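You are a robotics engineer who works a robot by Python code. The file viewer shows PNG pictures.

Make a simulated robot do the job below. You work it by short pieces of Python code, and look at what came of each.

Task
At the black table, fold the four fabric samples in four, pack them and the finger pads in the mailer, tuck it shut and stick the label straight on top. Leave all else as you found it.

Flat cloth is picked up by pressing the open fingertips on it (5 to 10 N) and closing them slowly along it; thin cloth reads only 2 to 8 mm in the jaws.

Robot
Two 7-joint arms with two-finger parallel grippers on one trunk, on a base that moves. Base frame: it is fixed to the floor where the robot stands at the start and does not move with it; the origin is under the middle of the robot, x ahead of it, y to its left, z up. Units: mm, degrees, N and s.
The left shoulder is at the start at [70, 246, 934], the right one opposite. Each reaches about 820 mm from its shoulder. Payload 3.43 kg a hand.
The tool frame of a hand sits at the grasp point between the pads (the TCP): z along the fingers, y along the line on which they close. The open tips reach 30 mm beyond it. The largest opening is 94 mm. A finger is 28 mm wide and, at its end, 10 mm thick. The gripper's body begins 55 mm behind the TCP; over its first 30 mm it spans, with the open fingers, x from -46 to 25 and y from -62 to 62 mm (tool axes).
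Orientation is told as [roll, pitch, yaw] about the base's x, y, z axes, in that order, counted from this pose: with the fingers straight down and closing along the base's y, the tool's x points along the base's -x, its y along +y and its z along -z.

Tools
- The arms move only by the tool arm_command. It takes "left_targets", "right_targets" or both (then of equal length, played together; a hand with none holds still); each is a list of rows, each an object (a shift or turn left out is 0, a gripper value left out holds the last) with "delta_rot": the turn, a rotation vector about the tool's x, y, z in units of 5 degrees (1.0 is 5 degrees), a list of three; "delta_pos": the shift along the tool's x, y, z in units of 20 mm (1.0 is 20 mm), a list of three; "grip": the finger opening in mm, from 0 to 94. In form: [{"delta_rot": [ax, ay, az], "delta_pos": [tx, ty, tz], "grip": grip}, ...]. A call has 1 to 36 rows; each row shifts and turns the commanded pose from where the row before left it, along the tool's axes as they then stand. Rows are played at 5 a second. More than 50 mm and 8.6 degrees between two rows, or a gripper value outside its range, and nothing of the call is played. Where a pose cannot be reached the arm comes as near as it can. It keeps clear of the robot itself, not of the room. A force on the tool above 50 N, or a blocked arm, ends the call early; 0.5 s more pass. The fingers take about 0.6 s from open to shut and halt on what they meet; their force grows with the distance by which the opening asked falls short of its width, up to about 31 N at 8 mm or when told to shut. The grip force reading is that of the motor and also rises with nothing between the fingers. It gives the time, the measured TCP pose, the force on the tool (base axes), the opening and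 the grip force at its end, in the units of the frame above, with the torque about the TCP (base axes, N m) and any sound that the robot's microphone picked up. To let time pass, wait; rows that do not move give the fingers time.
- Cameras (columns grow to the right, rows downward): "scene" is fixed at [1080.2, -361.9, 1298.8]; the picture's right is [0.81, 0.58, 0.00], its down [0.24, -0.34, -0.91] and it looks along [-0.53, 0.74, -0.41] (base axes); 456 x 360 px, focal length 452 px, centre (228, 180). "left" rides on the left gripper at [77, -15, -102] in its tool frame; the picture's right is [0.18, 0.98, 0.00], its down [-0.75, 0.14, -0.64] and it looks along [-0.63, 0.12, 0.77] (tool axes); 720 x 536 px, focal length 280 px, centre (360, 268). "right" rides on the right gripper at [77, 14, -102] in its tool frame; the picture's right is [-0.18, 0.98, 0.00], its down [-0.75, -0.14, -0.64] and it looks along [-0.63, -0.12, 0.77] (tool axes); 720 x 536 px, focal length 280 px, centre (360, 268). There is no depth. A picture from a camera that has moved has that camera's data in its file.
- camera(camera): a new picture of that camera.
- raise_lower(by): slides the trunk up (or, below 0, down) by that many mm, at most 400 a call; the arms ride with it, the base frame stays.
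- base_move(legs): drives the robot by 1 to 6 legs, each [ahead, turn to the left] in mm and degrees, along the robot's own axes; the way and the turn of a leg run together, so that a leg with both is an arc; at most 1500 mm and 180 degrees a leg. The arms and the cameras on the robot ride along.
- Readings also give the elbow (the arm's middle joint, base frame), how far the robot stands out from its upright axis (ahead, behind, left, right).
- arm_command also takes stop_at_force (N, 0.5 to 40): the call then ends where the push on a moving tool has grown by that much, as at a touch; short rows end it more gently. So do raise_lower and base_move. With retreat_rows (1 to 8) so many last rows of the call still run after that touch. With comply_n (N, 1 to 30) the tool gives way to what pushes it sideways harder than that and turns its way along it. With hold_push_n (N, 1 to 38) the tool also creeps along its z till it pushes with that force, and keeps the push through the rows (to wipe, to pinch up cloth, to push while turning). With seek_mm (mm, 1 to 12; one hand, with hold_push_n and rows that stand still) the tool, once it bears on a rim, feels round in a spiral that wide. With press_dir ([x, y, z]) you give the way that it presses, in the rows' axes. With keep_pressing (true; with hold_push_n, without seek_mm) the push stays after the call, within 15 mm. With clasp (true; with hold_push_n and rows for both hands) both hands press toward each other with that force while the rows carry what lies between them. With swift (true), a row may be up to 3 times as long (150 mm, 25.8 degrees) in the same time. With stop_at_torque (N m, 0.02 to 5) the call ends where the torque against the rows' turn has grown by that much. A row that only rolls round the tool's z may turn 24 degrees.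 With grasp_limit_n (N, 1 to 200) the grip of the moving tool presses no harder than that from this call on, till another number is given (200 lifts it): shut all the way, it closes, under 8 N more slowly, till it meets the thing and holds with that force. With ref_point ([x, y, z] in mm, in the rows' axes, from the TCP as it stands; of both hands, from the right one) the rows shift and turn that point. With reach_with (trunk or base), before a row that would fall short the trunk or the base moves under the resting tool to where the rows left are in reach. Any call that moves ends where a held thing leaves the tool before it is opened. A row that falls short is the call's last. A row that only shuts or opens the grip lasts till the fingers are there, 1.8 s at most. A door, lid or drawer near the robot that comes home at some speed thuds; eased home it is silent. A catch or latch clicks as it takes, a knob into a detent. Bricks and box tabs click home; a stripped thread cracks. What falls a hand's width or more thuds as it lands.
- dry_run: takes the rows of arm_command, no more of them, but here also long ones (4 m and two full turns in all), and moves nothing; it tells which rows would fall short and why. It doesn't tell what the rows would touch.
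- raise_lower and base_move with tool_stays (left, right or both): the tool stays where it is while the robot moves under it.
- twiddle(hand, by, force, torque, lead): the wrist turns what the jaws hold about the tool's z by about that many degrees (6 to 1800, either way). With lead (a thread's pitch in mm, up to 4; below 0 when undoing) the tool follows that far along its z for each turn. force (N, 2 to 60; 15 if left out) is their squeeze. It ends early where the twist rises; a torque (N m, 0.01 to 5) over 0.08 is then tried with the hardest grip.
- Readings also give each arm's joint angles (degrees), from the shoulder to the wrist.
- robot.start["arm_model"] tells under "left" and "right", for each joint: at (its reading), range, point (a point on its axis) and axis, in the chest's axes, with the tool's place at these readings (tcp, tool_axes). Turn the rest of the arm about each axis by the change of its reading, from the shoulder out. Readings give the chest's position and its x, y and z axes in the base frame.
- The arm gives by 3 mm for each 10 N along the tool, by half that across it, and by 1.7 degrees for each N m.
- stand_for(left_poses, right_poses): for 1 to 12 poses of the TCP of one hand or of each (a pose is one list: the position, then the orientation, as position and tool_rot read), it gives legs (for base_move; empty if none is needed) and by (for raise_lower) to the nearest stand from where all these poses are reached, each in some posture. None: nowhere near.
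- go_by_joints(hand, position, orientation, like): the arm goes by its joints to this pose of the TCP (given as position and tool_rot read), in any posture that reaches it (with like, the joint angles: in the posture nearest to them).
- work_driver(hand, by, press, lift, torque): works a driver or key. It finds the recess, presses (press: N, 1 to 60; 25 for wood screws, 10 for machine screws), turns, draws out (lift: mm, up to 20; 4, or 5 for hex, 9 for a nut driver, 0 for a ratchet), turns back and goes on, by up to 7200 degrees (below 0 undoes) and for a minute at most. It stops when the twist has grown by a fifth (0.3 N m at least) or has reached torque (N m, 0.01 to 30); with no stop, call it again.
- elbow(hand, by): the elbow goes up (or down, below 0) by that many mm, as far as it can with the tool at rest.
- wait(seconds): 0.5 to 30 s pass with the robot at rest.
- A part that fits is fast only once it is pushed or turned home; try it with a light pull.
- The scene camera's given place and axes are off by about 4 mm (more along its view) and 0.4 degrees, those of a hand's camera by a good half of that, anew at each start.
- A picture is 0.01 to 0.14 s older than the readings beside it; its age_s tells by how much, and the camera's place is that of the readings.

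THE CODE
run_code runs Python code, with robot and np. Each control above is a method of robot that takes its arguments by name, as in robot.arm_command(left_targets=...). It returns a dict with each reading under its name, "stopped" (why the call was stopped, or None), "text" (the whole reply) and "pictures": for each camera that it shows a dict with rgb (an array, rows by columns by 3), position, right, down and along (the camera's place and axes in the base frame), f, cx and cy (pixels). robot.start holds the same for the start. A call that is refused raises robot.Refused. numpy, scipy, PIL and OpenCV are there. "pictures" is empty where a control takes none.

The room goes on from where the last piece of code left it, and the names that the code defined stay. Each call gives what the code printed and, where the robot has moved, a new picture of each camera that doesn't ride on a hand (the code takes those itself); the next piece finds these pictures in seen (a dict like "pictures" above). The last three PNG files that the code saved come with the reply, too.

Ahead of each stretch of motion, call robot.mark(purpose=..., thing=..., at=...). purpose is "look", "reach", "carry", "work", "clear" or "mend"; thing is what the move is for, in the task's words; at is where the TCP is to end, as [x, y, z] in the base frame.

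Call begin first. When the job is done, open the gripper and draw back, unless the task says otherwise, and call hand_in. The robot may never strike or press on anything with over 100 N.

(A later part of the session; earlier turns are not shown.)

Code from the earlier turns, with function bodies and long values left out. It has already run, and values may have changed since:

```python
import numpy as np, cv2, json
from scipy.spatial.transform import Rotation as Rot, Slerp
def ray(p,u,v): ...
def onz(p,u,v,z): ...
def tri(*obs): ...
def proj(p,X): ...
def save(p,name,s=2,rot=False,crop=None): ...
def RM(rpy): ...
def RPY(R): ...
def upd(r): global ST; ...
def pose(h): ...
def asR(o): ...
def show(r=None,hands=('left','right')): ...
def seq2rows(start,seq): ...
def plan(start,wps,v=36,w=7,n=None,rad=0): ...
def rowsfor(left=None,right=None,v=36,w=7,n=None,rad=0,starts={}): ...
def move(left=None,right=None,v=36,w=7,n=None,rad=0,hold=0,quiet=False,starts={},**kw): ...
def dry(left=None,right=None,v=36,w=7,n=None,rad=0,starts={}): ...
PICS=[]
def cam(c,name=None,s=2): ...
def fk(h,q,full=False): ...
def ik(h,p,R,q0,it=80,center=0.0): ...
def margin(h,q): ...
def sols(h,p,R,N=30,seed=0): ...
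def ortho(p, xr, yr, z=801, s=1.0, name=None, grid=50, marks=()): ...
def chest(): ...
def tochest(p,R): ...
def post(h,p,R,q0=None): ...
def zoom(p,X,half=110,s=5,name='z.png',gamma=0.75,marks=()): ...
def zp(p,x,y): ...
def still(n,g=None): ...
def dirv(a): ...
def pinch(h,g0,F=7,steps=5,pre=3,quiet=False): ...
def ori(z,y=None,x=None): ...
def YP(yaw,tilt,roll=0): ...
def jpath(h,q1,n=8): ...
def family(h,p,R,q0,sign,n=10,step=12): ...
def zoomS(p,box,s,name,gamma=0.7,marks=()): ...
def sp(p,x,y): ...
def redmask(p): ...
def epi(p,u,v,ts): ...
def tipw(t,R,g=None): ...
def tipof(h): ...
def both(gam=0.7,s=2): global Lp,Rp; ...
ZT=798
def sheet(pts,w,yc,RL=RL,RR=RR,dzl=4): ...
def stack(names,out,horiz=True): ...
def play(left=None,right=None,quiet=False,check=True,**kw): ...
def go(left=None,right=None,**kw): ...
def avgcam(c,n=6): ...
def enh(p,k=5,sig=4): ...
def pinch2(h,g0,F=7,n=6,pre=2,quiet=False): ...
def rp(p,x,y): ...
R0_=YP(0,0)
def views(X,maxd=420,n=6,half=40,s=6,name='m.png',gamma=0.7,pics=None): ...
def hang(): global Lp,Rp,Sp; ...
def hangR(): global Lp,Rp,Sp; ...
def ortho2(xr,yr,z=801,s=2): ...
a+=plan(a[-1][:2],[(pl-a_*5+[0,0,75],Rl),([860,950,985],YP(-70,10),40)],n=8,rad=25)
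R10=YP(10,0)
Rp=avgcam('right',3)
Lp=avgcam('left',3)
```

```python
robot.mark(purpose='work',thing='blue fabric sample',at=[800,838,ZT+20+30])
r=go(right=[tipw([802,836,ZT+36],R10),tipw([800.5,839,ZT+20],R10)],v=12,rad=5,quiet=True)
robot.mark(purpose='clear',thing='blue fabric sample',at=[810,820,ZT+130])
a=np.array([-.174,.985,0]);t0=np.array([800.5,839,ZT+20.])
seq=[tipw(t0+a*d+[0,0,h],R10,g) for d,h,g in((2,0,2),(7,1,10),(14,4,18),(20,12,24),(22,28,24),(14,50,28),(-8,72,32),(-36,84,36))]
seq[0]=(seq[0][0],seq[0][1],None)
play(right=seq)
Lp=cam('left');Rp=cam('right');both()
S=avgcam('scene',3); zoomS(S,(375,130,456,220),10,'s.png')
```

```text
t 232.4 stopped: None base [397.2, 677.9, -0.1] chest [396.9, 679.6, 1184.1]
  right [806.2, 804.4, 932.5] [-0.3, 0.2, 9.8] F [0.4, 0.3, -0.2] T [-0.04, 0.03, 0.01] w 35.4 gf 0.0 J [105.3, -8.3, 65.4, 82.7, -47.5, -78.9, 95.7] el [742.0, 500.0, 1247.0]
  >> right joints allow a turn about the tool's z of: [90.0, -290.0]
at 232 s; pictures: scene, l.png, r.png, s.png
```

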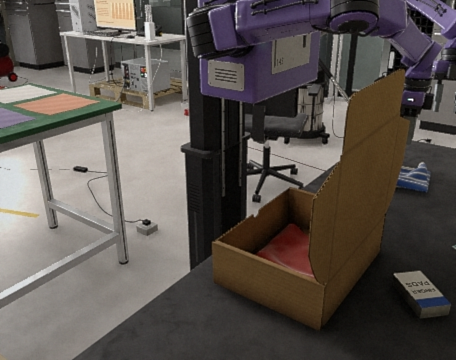

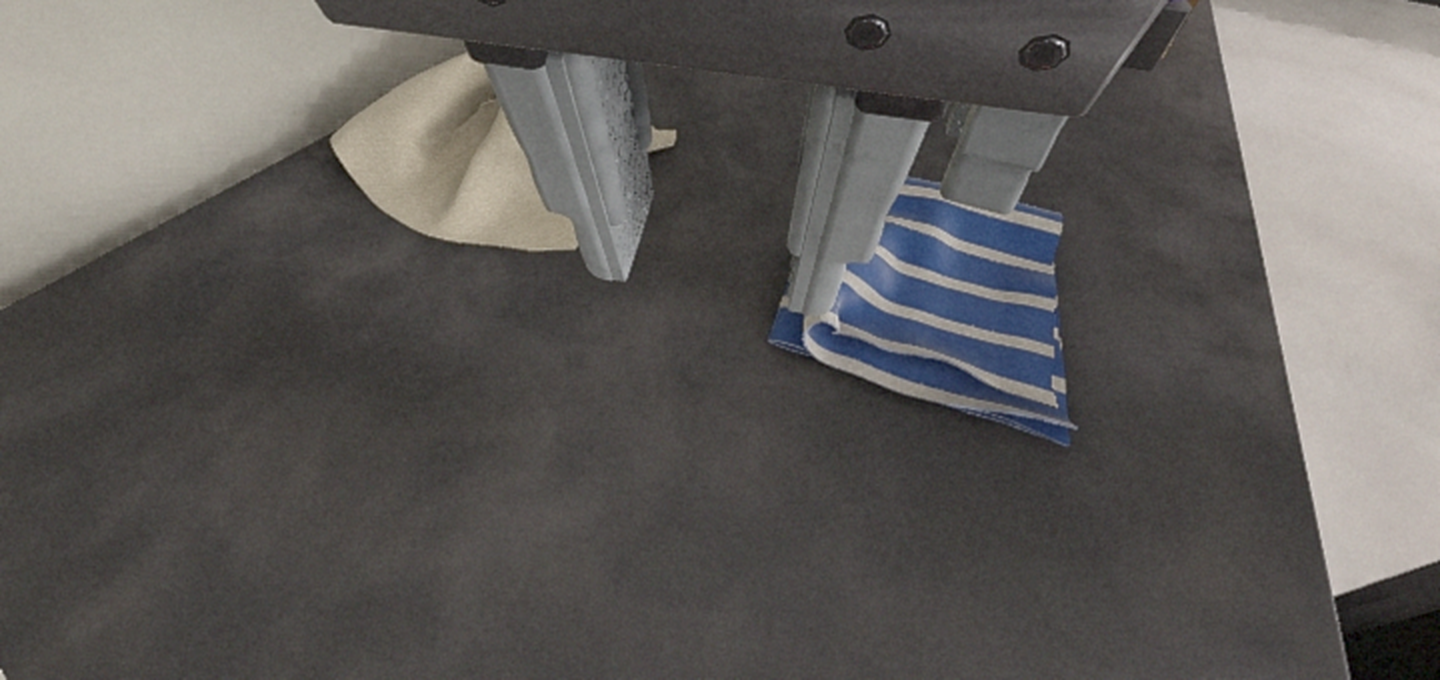

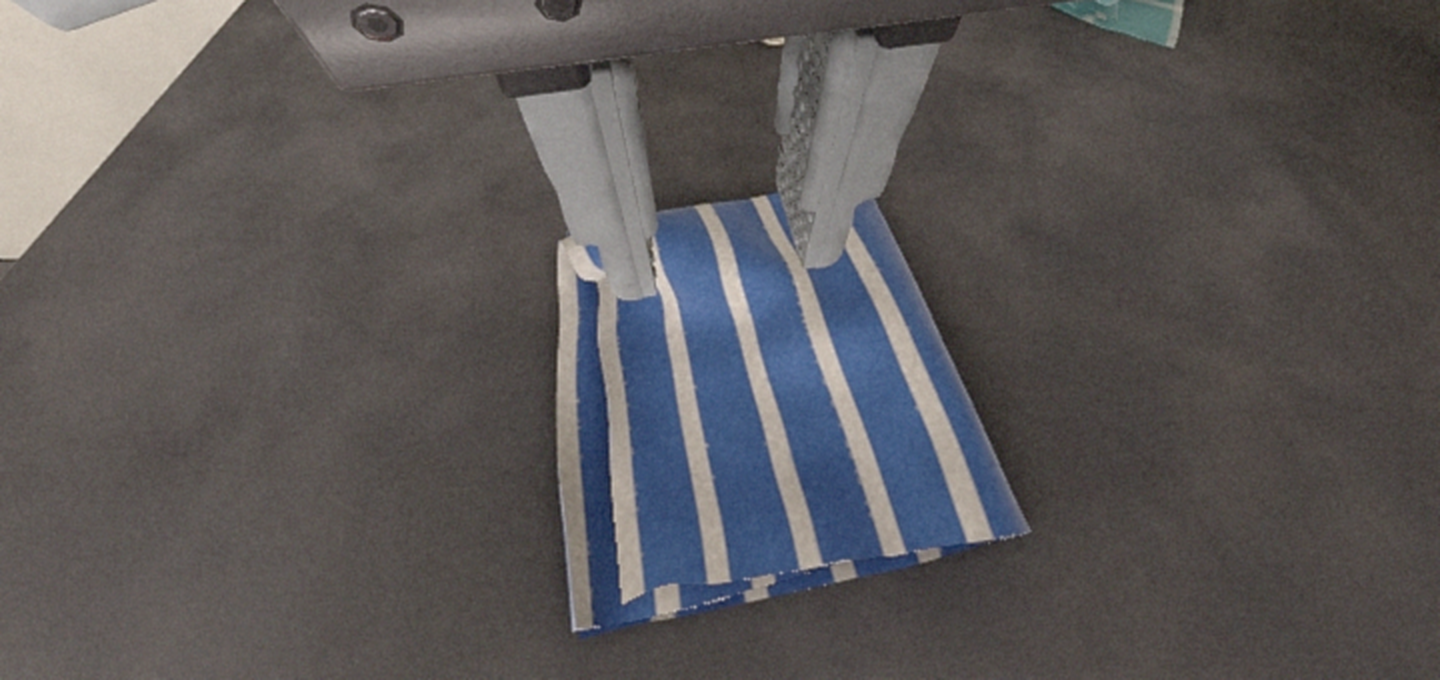

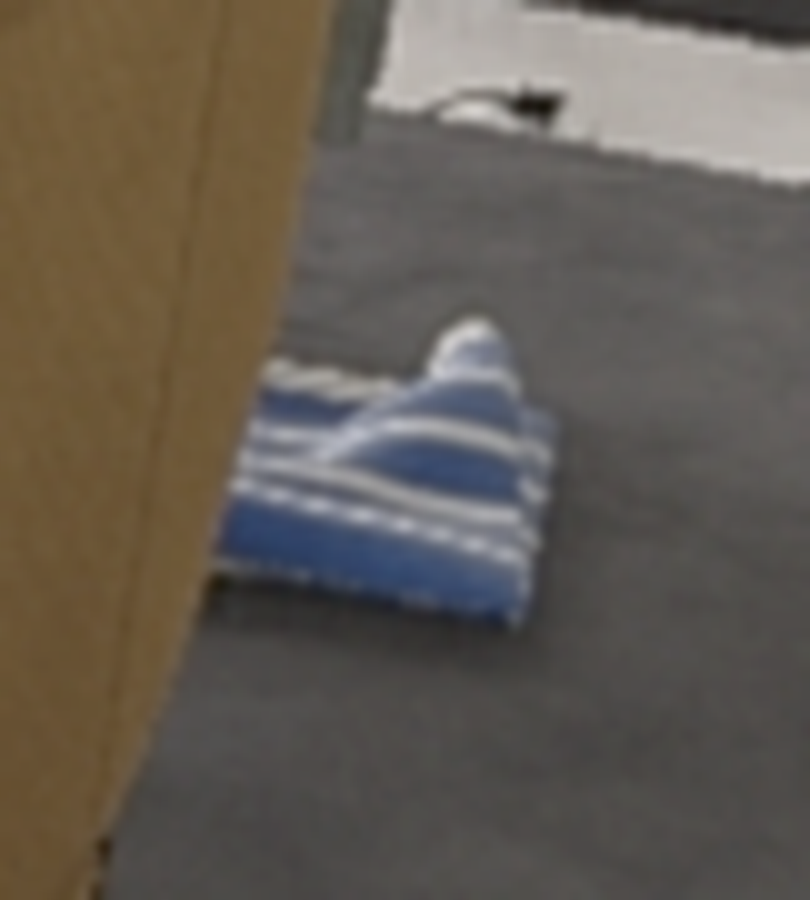

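```python
Lp=avgcam('left',3);Rp=avgcam('right',3)
zoom(Lp,[830,850,820],70,8,'l.png');zoom(Rp,[830,830,820],80,7,'r.png')
ortho(Rp,(690,920),(670,910),808,4,'o.png')
```

```text
at 232 s; pictures: l.png, r.png, o.png
```

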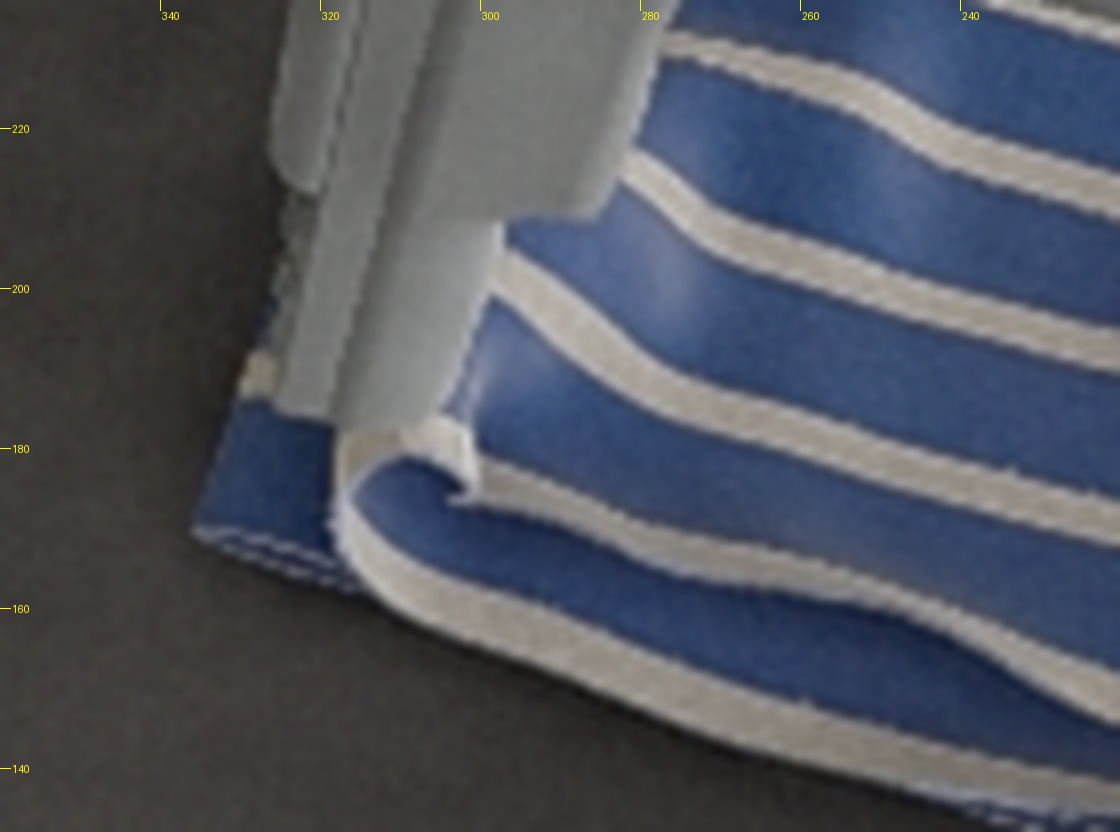

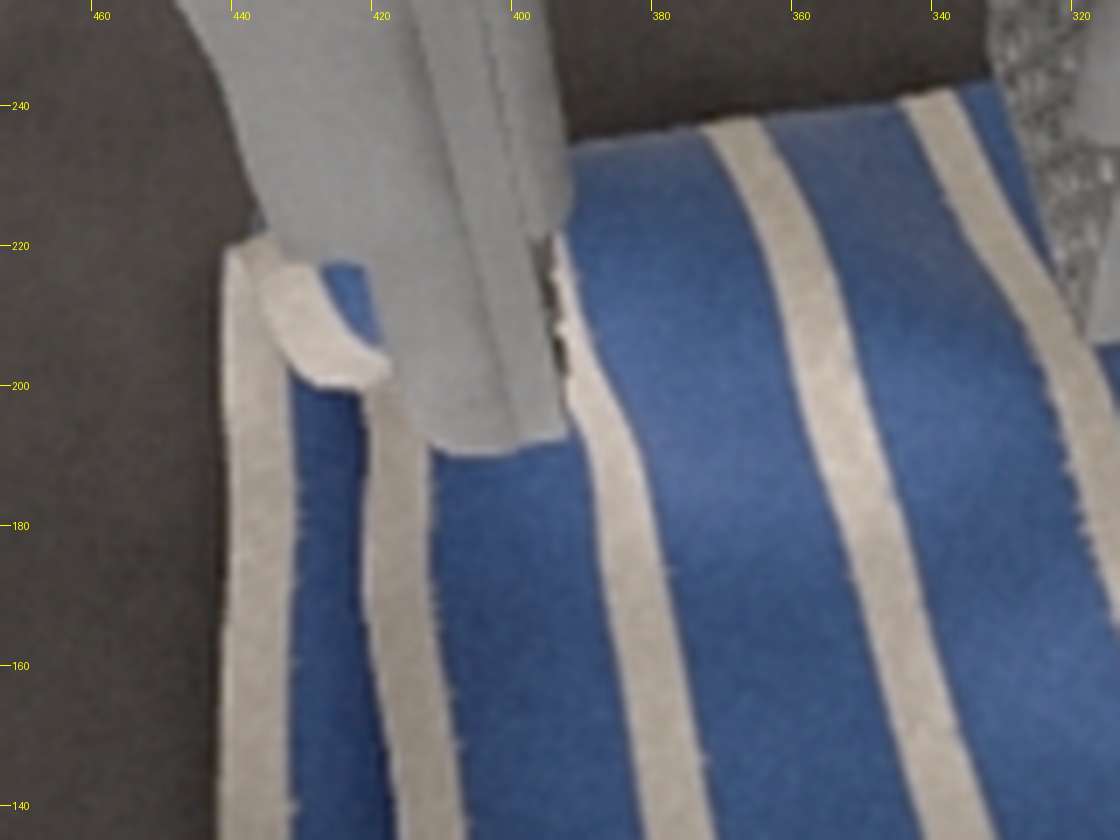

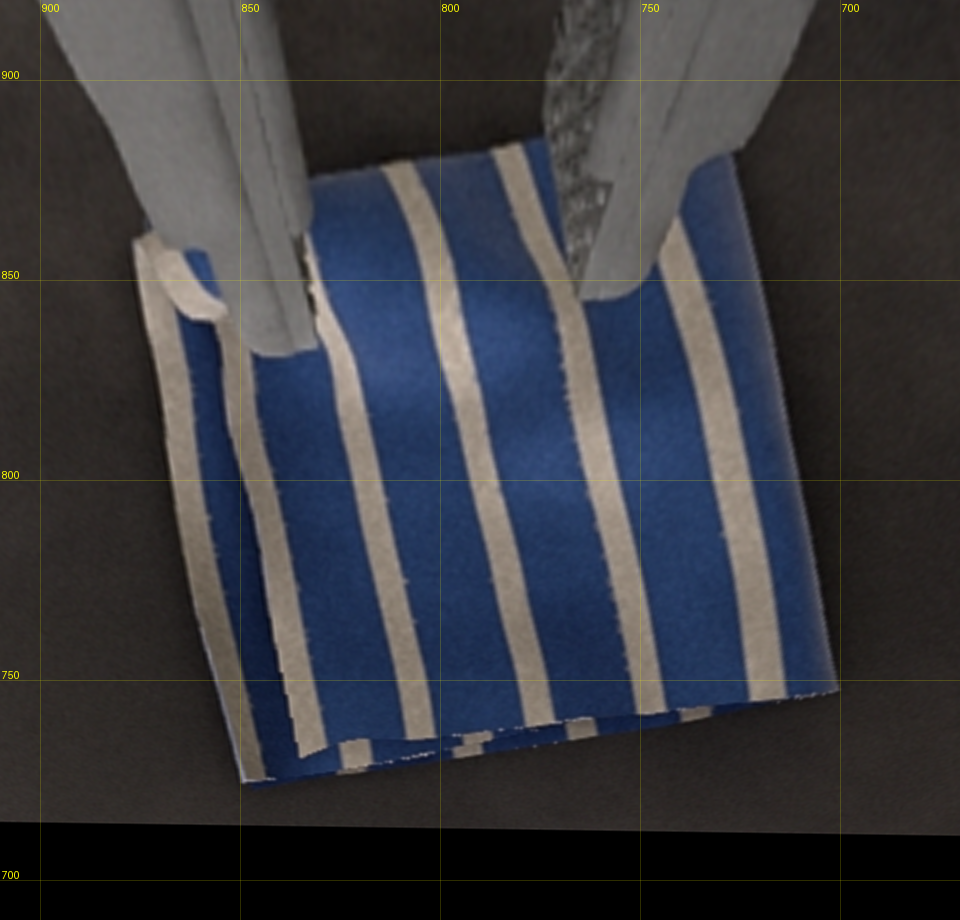

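```python
print(tri(zp(Lp,462,497),zp(Rp,385,375)))
print(tri(zp(Lp,420,455),zp(Rp,290,365)))
print(tri(zp(Lp,345,515),zp(Rp,225,255)))
print(tri(zp(Lp,460,497),zp(Rp,362,395)))
print(tri(zp(Lp,700,575),zp(Rp,365,560)))
zoomS(S,(375,130,456,220),10,'s.png')
print(tri(zp(Lp,420,455),sp(S,478,325)), tri(zp(Rp,290,365),sp(S,478,325)))
```

```text
(array([840.3, 855.7, 804.6]), [3.1, 3.1])
(array([841.6, 863.4, 815.7]), [2.2, 2.2])
(array([850.6, 874.6, 817.7]), [2.7, 2.7])
(array([838.9, 857.5, 805.4]), [1.4, 1.4])
(array([811.5, 854.4, 812.4]), [5.0, 5.0])
(array([843.5, 874.8, 833.9]), [2.0, 2.0]) (array([840. , 863.7, 832.7]), [8.9, 8.9])
at 232 s; pictures: s.png
```

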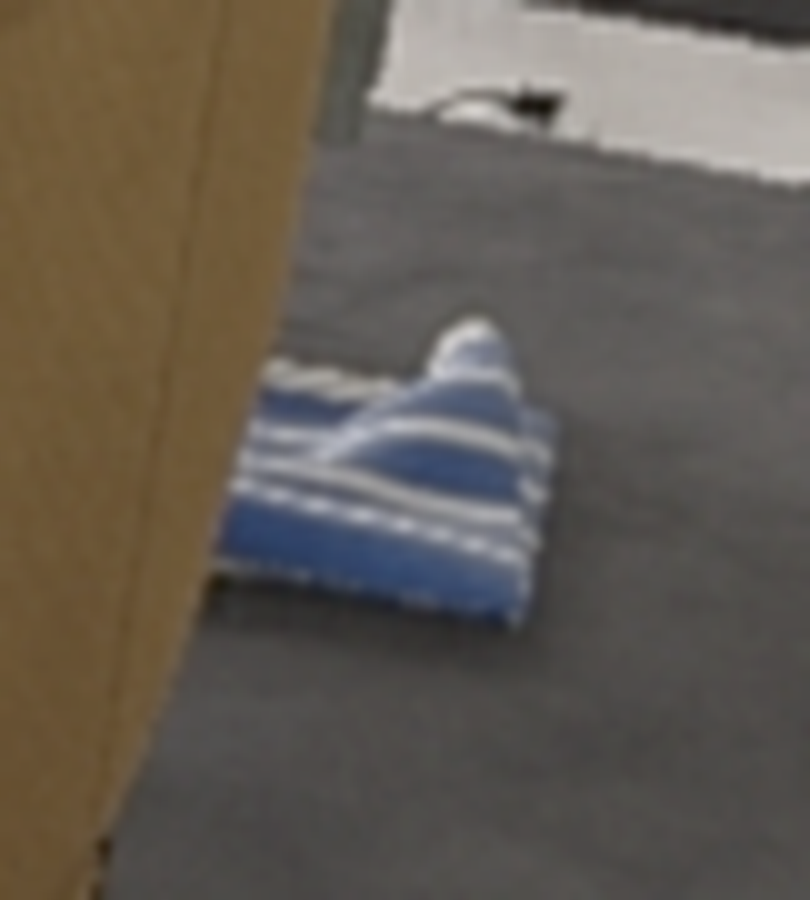

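```python
Rs=YP(10.5,0,5)
c=np.array([813.5,723.5,0])
robot.mark(purpose='reach',thing='blue fabric sample',at=[813.5,723.5,ZT+36])
r=go(right=[tipw(c+[0,4,ZT+50],Rs,36),tipw(c+[0,0,ZT+28],Rs,36),tipw(c+[0,0,ZT+9],Rs,36)],v=20,rad=15)
Rp=cam('right');zoom(Rp,tipof('right'),130,4,'r.png')
```

```text
t 234.3 stopped: None base [397.3, 677.9, -0.1] chest [396.8, 679.0, 1185.5]
  right [814.1, 720.7, 836.3] [5.4, -0.1, 10.4] F [0.1, 0.1, 0.1] T [-0.01, 0.01, 0.02] w 35.4 gf 0.1 J [95.2, 7.0, 58.5, 93.6, -67.3, -63.1, 89.3] el [756.0, 420.0, 1196.0]
  >> right joints allow a turn about the tool's z of: [120.0, -270.0]
at 234 s; pictures: scene, r.png
```

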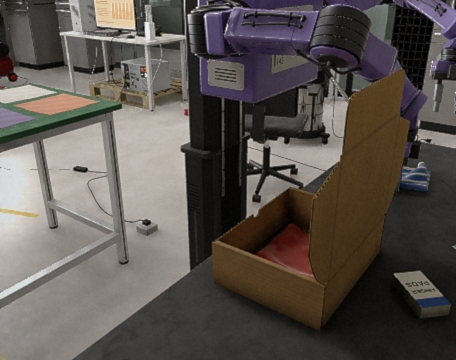

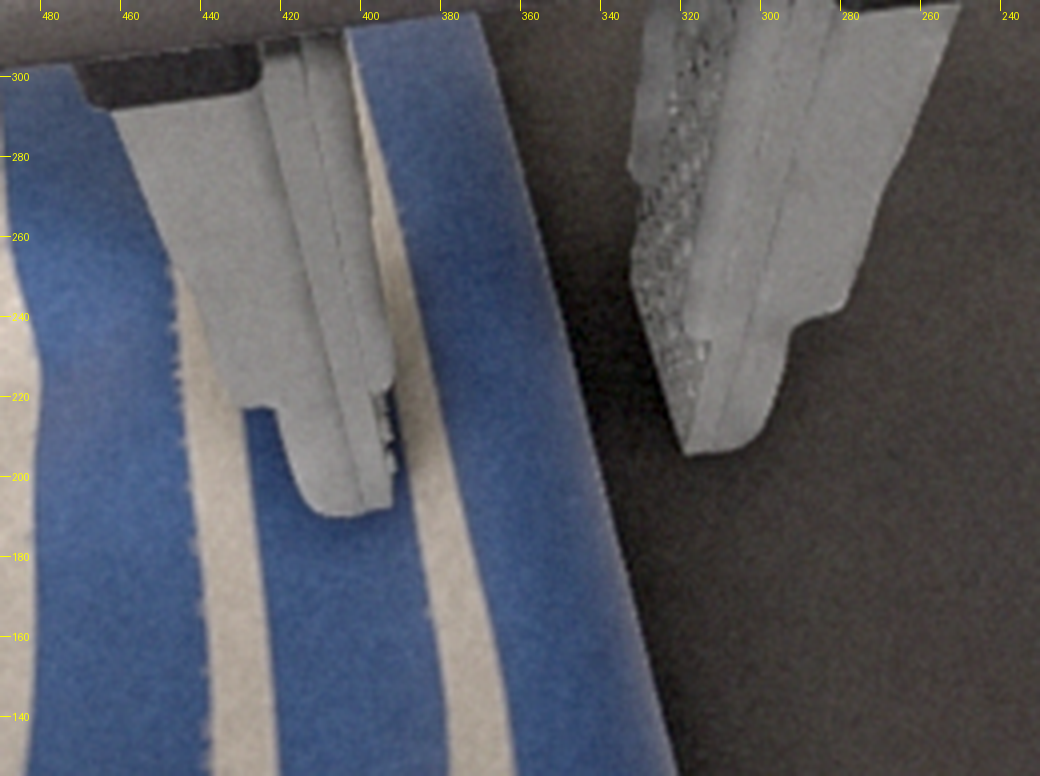

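```python
robot.mark(purpose='reach',thing='blue fabric sample',at=[814,721,833])
r=pinch2('right',36,F=6)
if r['right_width']>1.5:
    robot.mark(purpose='carry',thing='blue fabric sample',at=[779,380,1080])
    r=go(right=[tipw([810,738,860],YP(10,0,2)),tipw([805,745,930],YP(8,0)),tipw([797,700,1010],YP(5,0)),tipw([785,590,1052],YP(2,0)),tipw([779,440,1056],R0_),tipw([779,385,1052],R0_)],v=32,rad=30)
    Rp=cam('right');save(Rp,'r.png',2,True)
```

```text
t 237.6 stopped: None base [397.2, 677.9, -0.1] chest [396.1, 679.2, 1185.4]
  right [813.9, 722.0, 834.4] [5.4, -0.3, 10.4] F [0.7, 1.0, 7.1] T [0.08, -0.05, 0.02] w 3.4 gf 31.3 J [95.2, 6.6, 58.1, 93.3, -67.5, -62.4, 89.3] el [756.0, 423.0, 1196.0]
  >> right joints allow a turn about the tool's z of: [120.0, -270.0]
t 241.7 stopped: None base [397.2, 677.9, -0.1] chest [396.6, 678.2, 1184.7]
  right [780.4, 384.2, 1080.8] [-0.3, 0.2, 0.2] F [-0.4, -0.1, -0.4] T [0.01, -0.07, 0.05] w 3.4 gf 31.0 J [141.7, 75.7, 51.5, 127.7, -36.2, -113.9, 85.4] el [537.0, 157.0, 1247.0]
  >> right joints allow a turn about the tool's z of: [100.0, -260.0]
at 243 s; pictures: scene, r.png
```

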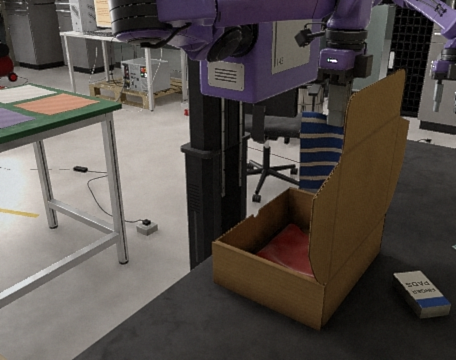

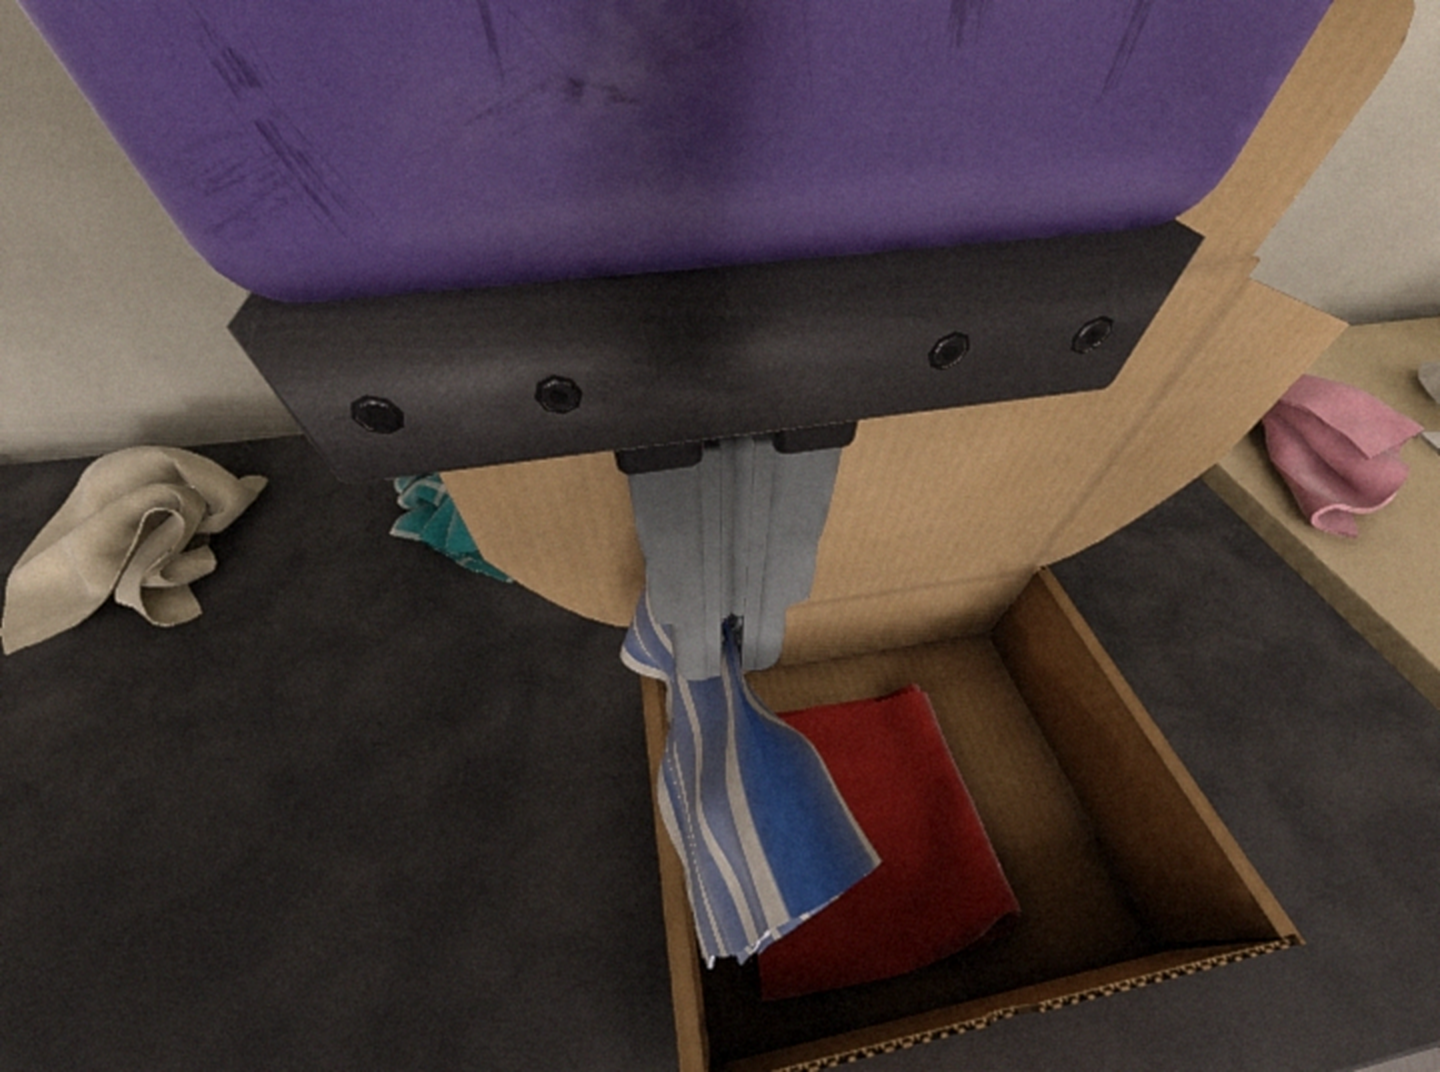

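```python
for n,(x,y) in dict(farb=(622,660),nearb=(712,965),mid=(660,780),spn=(880,862)).items(): print(n,[onz(*rp(Rp,x,y),z).round(0) for z in (900,915,930,1050)])
for n,(x,y,z) in dict(r1=(920,688,812),r2=(1018,910,812),r3=(762,998,805),rimFL=(706,1066,889),rimFR=(1290,938,889),rimBR=(1042,570,889)).items(): print(n,onz(*rp(Rp,x,y),z).round(0))
S=avgcam('scene',3);zoomS(S,(250,90,400,290),5,'s.png',marks=[tipof('right')+[0,8,0],tipof('right')+[0,8,-140]])
```

```text
farb [array([858., 424., 900.]), array([849., 423., 915.]), array([841., 422., 930.]), array([ 776.,  411., 1050.])]
nearb [array([716., 398., 900.]), array([716., 398., 915.]), array([715., 399., 930.]), array([ 710.,  399., 1050.])]
mid [array([791., 411., 900.]), array([786., 410., 915.]), array([781., 410., 930.]), array([ 745.,  405., 1050.])]
spn [array([739., 319., 900.]), array([737., 323., 915.]), array([735., 328., 930.]), array([ 720.,  362., 1050.])]
r1 [846. 227. 812.]
r2 [713. 227. 812.]
r3 [702. 375. 805.]
rimFL [687. 406. 889.]
rimFR [681. 152. 889.]
rimBR [880. 151. 889.]
at 244 s; pictures: s.png
```

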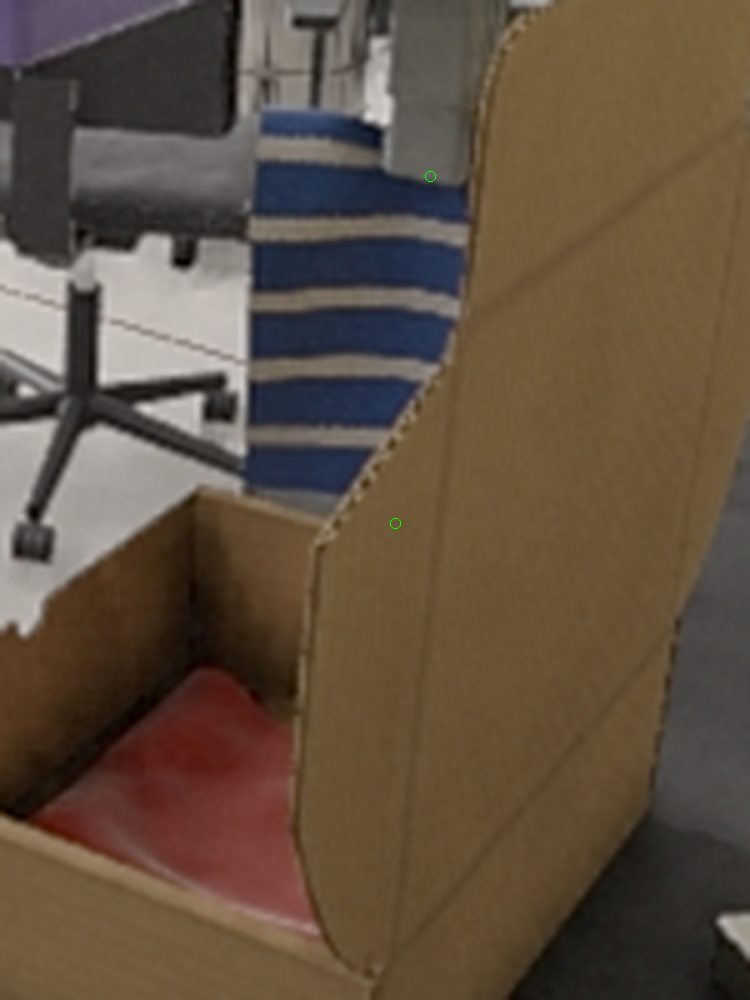

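```python
robot.mark(purpose='carry',thing='blue fabric sample',at=[777,250,862])
r=go(right=[tipw(t,R0_) for t in ([778,353,1036],[777,354,995],[777,377,955],[777,366,932],[777,310,890],[777,260,850],[777,250,832])],v=20,rad=12)
Rp=cam('right');zoom(Rp,[770,300,820],190,3,'r.png')
```

```text
t 248.1 stopped: None base [397.2, 677.9, -0.1] chest [396.8, 679.0, 1184.7]
  right [777.3, 250.7, 861.4] [0.0, 0.0, -0.2] F [0.1, -0.3, 0.2] T [0.08, -0.02, 0.06] w 3.4 gf 30.8 J [124.1, 92.4, 33.9, 115.6, -76.9, -84.1, 49.9] el [481.0, 142.0, 1167.0]
  >> right joints allow a turn about the tool's z of: [120.0, -220.0]
at 248 s; pictures: scene, r.png
```

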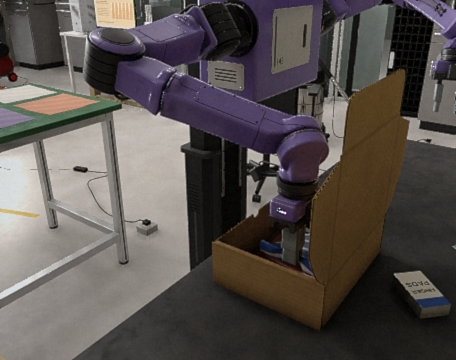

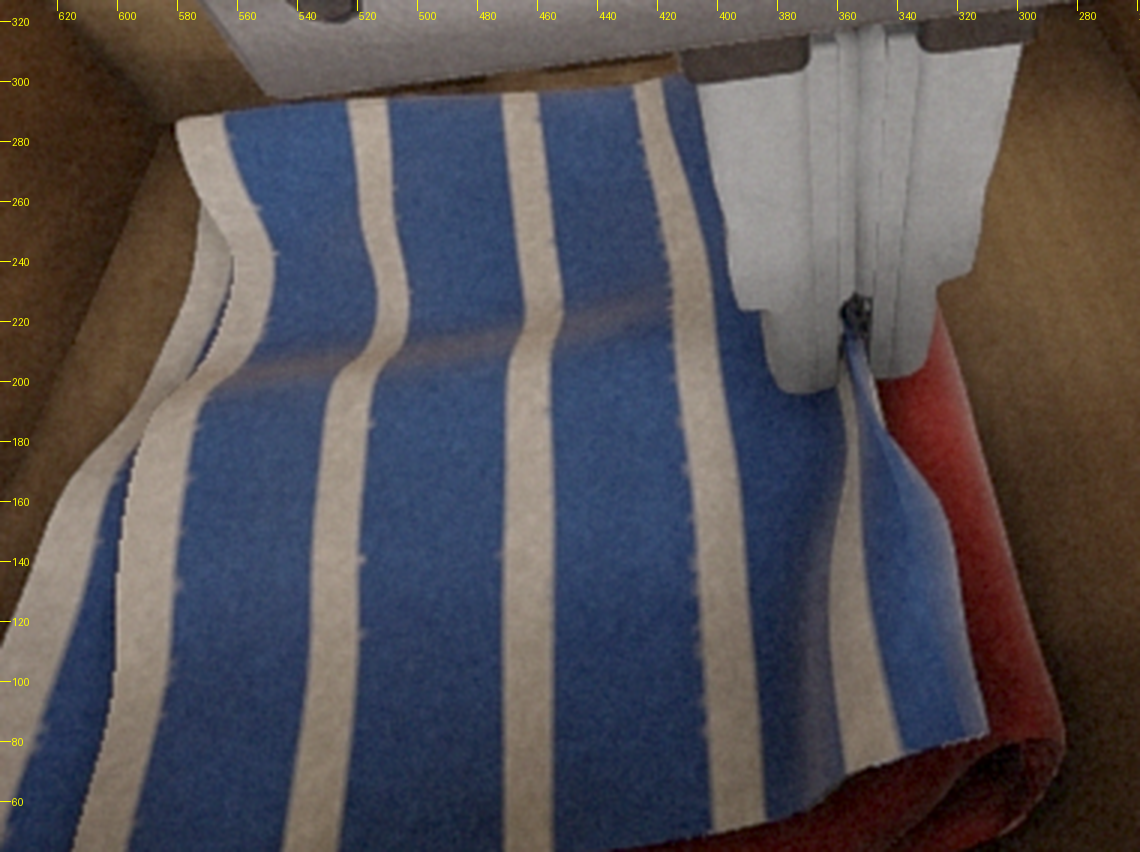

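```python
views([1010,880,802],maxd=520,n=6,half=90)
print([(p['id'],np.round(p['position'])) for p in PICS[-3:]])
```

```text
[(134, array([738., 711., 938.])), (135, array([ 704.,  400., 1182.])), (136, array([700., 265., 963.]))]
at 248 s; pictures: m.png
```

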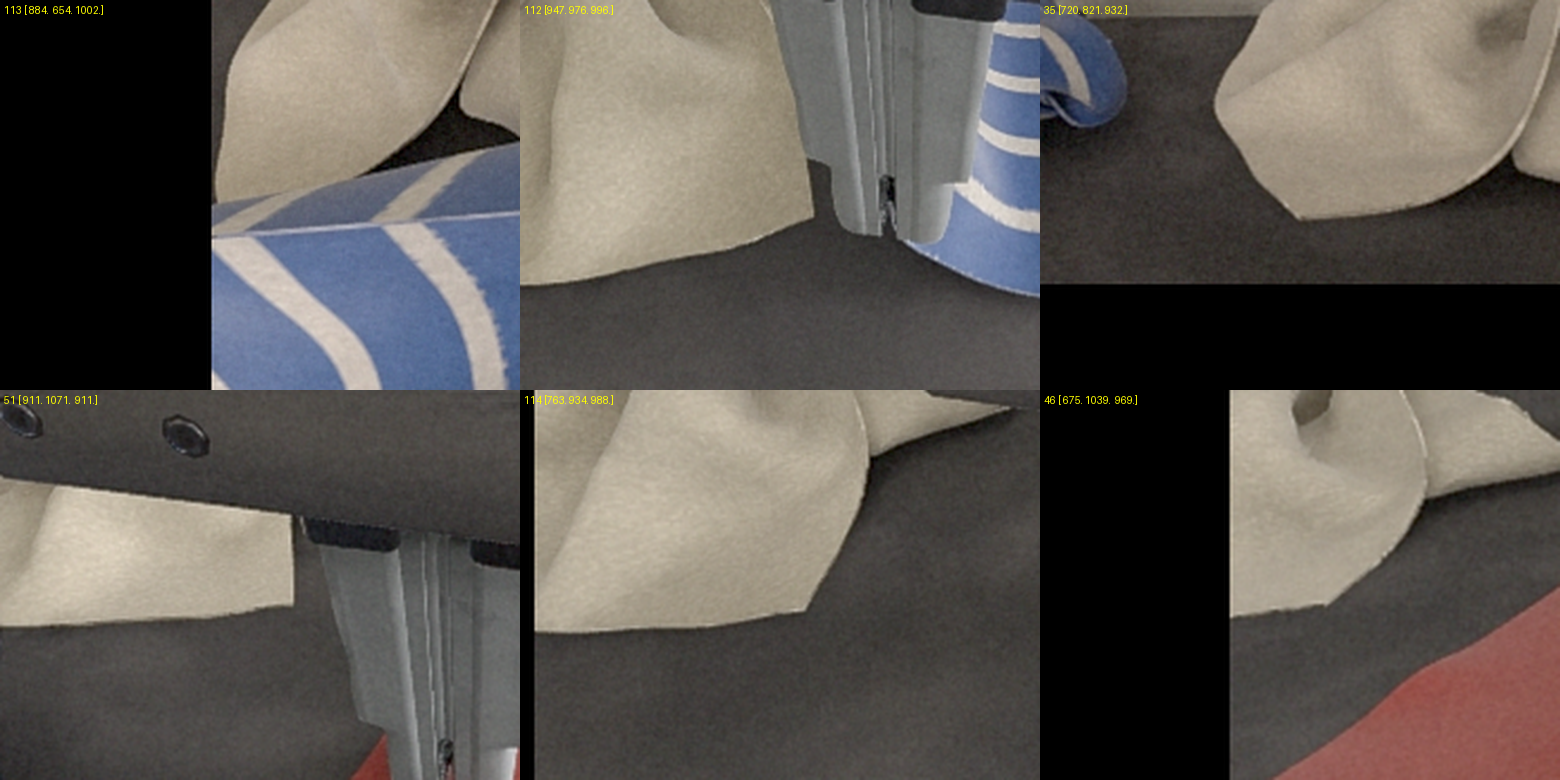

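```python
P={p['id']:p for p in PICS}
X,e=tri(zp(P[112],813-520,216),zp(P[35],1299-1040,218),zp(P[51],293,604-390),zp(P[114],806-520,609-390),zp(P[46],1327-1040,604-390));print(X,e)
for n,o in dict(a=zp(P[114],700-520,628-390),b=zp(P[114],850-520,525-390),c=zp(P[112],700-520,254),d=zp(P[112],800-520,130)).items(): 
    q=onz(*o,802);print(n,q.round(0),np.degrees(np.arctan2(*(q-X)[1::-1])).round(0))
ortho(P[114],(950,1230),(700,1000),802,3,'o.png')
```

```text
[998.  882.6 798.1] [0.9, 3.2, 1.0, 1.5, 0.1]
a [1018.  903.  802.] 45.0
b [1010.  852.  802.] -69.0
c [1029.  905.  802.] 36.0
d [1011.  852.  802.] -67.0
at 248 s; pictures: o.png
```

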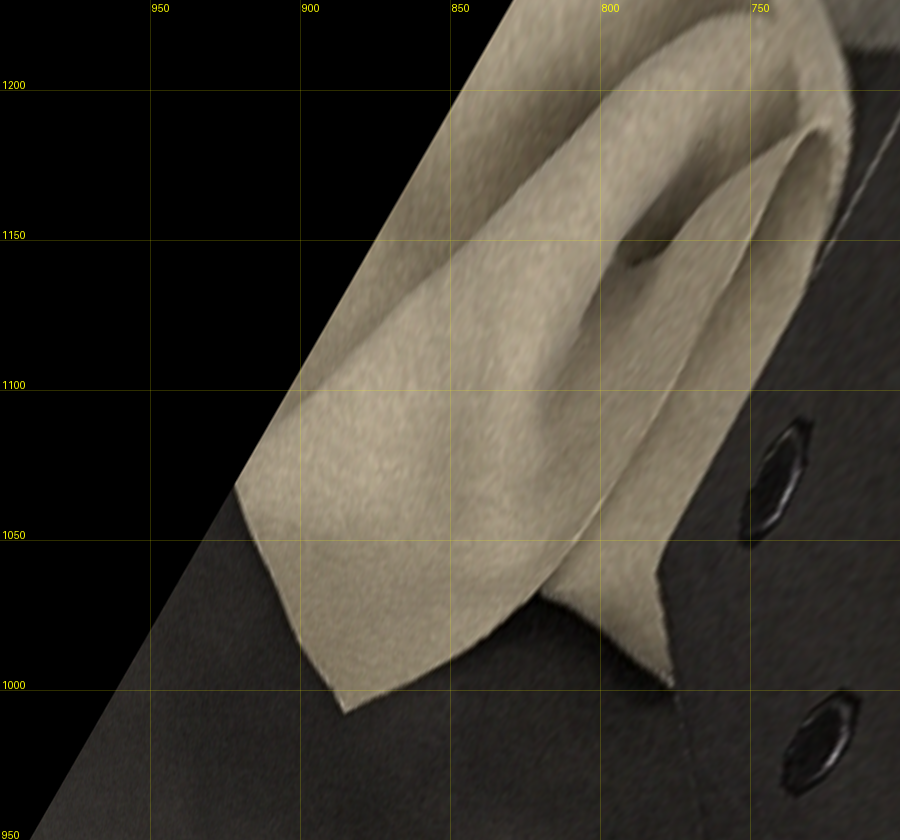

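```python
def toolof(p):
    for h,(o,r,d,a) in dict(left=([77,-15,-102],[.18,.98,0],[-.75,.14,-.64],[-.63,.12,.77]),right=([77,14,-102],[-.18,.98,0],[-.75,-.14,-.64],[-.63,-.12,.77])).items():
        if p.get('cam',p.get('name'))==h:
            R=np.array([p['right'],p['down'],p['along']]).T@np.linalg.inv(np.array([r,d,a]).T)
            return h,(np.array(p['position'])-R@o).round(0),np.round(RPY(Rot.from_matrix(R).as_matrix()))
print(PICS[-1].keys())
for p in PICS[18:125]:
    if p['cx']==360: print(p['id'],toolof(p))
```

```text
dict_keys(['position', 'right', 'down', 'along', 'f', 'cx', 'cy', 'age_s', 'rgb', 'id', 'zb'])
18 None
20 None
21 None
22 None
23 None
24 None
25 None
27 None
28 None
29 None
30 None
31 None
32 None
34 None
35 None
36 None
37 None
38 None
40 None
41 None
42 None
44 None
45 None
46 None
47 None
49 None
50 None
51 None
52 None
53 None
54 None
55 None
56 None
57 None
58 None
60 None
61 None
62 None
63 None
64 None
65 None
66 None
67 None
68 None
69 None
71 None
73 None
75 None
76 None
78 None
80 None
81 None
83 None
84 None
85 None
86 None
88 None
89 None
91 None
92 None
94 None
95 None
96 None
97 None
98 None
99 None
100 None
101 None
103 None
104 None
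106 None
107 None
108 None
109 None
110 None
112 None
113 None
114 None
115 None
116 None
117 None
118 None
119 None
120 None
121 None
123 None
124 None
at 248 s; pictures: none, as the robot has not moved
```

```python
def toolof(p,h):
    o,r,d,a=dict(left=([77,-15,-102],[.18,.98,0],[-.75,.14,-.64],[-.63,.12,.77]),right=([77,14,-102],[-.18,.98,0],[-.75,-.14,-.64],[-.63,-.12,.77]))[h]
    R=np.array([p['right'],p['down'],p['along']]).T@np.linalg.inv(np.array([r,d,a]).T)
    return (np.array(p['position'])-R@o).round(0),np.round(RPY(Rot.from_matrix(R).as_matrix()))
for p in PICS[18:116]:
    if p['cx']==360: 
        a=toolof(p,'left');b=toolof(p,'right')
        h='L' if abs(a[1][0])<abs(b[1][0]) else 'R'
        print(p['id'],h,*(a if h=='L' else b))
```

```text
18 R [ 840.  940. 1246.] [  0.  -0. -69.]
20 R [ 750.  660. 1079.] [  0. -55.  80.]
21 R [ 840.  940. 1246.] [  0.  -0. -69.]
22 R [ 750.  660. 1079.] [  0. -55.  80.]
23 R [ 750.  660. 1079.] [  0. -55.  80.]
24 R [ 750.  660. 1079.] [  0. -55.  80.]
25 R [ 750.  660. 1079.] [  0. -55.  80.]
27 R [ 750.  660. 1079.] [  0. -55.  80.]
28 R [ 840.  940. 1246.] [  0.  -0. -69.]
29 R [773. 847. 987.] [  1. -68.  39.]
30 R [ 840.  940. 1245.] [  0.  -0. -69.]
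31 R [773. 847. 987.] [  1. -68.  39.]
32 R [ 840.  940. 1245.] [  0.  -0. -69.]
34 R [773. 847. 987.] [  1. -68.  39.]
35 R [823. 889. 965.] [ -1. -68.  40.]
36 R [ 840.  940. 1245.] [  0.  -0. -69.]
37 R [823. 889. 965.] [ -1. -68.  40.]
38 R [ 840.  940. 1245.] [  0.  -0. -69.]
40 R [824. 889. 965.] [ -1. -68.  40.]
41 L [ 891.  927. 1154.] [ -0. -20. -90.]
42 R [ 888.  662. 1144.] [-0. -1. 90.]
44 L [ 891.  926. 1154.] [ -0. -20. -90.]
45 R [ 888.  662. 1144.] [-0. -1. 90.]
46 L [690. 932. 900.] [  0. -20. -90.]
47 R [689. 656. 898.] [-0. -0. 90.]
49 L [869. 960. 898.] [  0. -20. -90.]
50 R [883. 687. 895.] [-0.  0. 90.]
51 L [926. 964. 842.] [  0. -20. -90.]
52 R [910. 690. 839.] [-0.  0. 90.]
53 L [ 870.  984. 1011.] [  0. -15. -90.]
54 R [856. 680. 933.] [-0.  0.  5.]
55 R [869. 692. 832.] [ 0. -0.  0.]
56 R [868. 693. 832.] [ 3. -1.  0.]
57 L [ 869.  984. 1012.] [  0. -15. -90.]
58 R [869. 712. 881.] [-0.  0.  0.]
60 L [ 852. 1099. 1019.] [  0. -11. -62.]
61 R [871. 842. 932.] [ 0. -0. -0.]
62 L [ 852. 1099. 1019.] [  0. -11. -62.]
63 R [786. 585. 853.] [ -0.  -0. -10.]
64 L [ 852. 1099. 1019.] [  0. -11. -62.]
65 R [831. 816. 869.] [ -0.  -0. -10.]
66 L [ 852. 1099. 1019.] [  0. -11. -62.]
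67 R [815. 720. 924.] [  0.  -1. -10.]
68 R [815. 720. 924.] [  0.  -1. -10.]
69 L [ 852. 1099. 1019.] [  0. -11. -62.]
71 R [828. 714. 832.] [  5.  -0. -10.]
73 R [ 775.  380. 1075.] [-0.  0. -1.]
75 R [780. 239. 850.] [ 0. -0. -0.]
76 R [765. 291. 999.] [-0. -0. -0.]
78 R [ 766.  321. 1001.] [ 0. -0.  0.]
80 R [773. 361. 840.] [ -0.  -0. -10.]
81 R [823. 357. 847.] [-0. -0. -0.]
83 R [1032. 1074.  836.] [ -0.  -0. -95.]
84 R [1033. 1074.  833.] [  0.  -1. -95.]
85 R [ 902.  926. 1242.] [  0.   0. -69.]
86 R [ 818.  639. 1060.] [  0. -40.  59.]
88 R [ 902.  926. 1242.] [  0.   0. -69.]
89 R [ 849.  715. 1050.] [ -0. -62.  75.]
91 R [ 900.  924. 1242.] [  -0.    0. -144.]
92 R [ 861.  755. 1058.] [ -0. -72.  70.]
94 R [ 889.  844. 1038.] [  1. -74.  74.]
95 R [ 900.  925. 1242.] [  -0.    0. -144.]
96 R [ 889.  844. 1038.] [  1. -74.  74.]
97 R [ 900.  924. 1242.] [  -0.    0. -144.]
98 R [ 930.  836. 1165.] [   0.   -0. -159.]
99 R [ 930.  648. 1165.] [-0. -0. 90.]
100 L [ 886.  930. 1030.] [  1. -62. -96.]
101 R [ 890.  701. 1258.] [-0.  0. 90.]
103 L [818. 828. 993.] [ -0. -72. -70.]
104 R [ 890.  701. 1258.] [ 0. -0. 25.]
106 R [ 890.  701. 1258.] [ 0. -0. 25.]
107 L [852. 742. 977.] [ -0. -72. -70.]
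108 L [853. 742. 977.] [ -0. -72. -70.]
109 R [ 714.  897. 1149.] [  0.   0. -69.]
110 R [ 712.  643. 1157.] [ 0. -0.  0.]
112 R [962. 899. 895.] [  0.  -0. -69.]
113 R [962. 639. 900.] [-0. -0. -0.]
114 R [791. 861. 887.] [  0.  -0. -59.]
115 R [823. 609. 888.] [ 0. -0. 10.]
at 248 s; pictures: none, as the robot has not moved
```

```python
C=np.array([997,883.5,0]);Rc=YP(-106,0);cc=C+10.5*dirv(-16)
robot.mark(purpose='clear',thing='blue fabric sample',at=[775,290,1010])
t0=tipof('right')
rs=[tipw(t0+d,R0_,g) for d,g in(([0,-2,0],10),([0,-6,3],20),([0,-9,12],28),([0,-9,35],28),([0,-4,70],30),([-1,8,105],34),([-2,24,135],38),([-2,40,150],40))]
ls=plan(pose('left'),[tipw(cc+[-25,10,ZT+85],YP(-100,2),31),tipw(cc+[0,0,ZT+42],Rc,31)],n=8,rad=25)
play(left=ls,right=rs)
Lp=cam('left');Rp=cam('right');zoom(Lp,C+[0,0,801],90,6,'l.png',marks=[C+[0,0,801],cc+[0,0,801]]);save(Rp,'r.png',2,True)
```

```text
t 251.0 stopped: None base [397.2, 677.9, -0.1] chest [396.7, 678.8, 1185.2]
  left [1006.2, 880.4, 869.8] [0.0, 0.0, -105.9] F [-0.4, -0.1, 0.5] T [0.02, -0.05, 0.02] w 30.9 gf 0.0 J [97.4, 25.6, 53.4, 66.7, -48.0, -74.1, -51.2] el [740.0, 1027.0, 1203.0]
  right [774.7, 290.6, 1011.8] [0.1, 0.0, 0.2] F [0.1, 0.0, -0.3] T [0.0, -0.02, 0.03] w 40.8 gf 0.1 J [127.5, 94.6, 56.7, 125.6, -50.9, -116.5, 70.3] el [475.0, 142.0, 1173.0]
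  >> left joints allow a turn about the tool's z of: [130.0, -270.0]
  >> right joints allow a turn about the tool's z of: [100.0, -240.0]
at 251 s; pictures: scene, l.png, r.png
```

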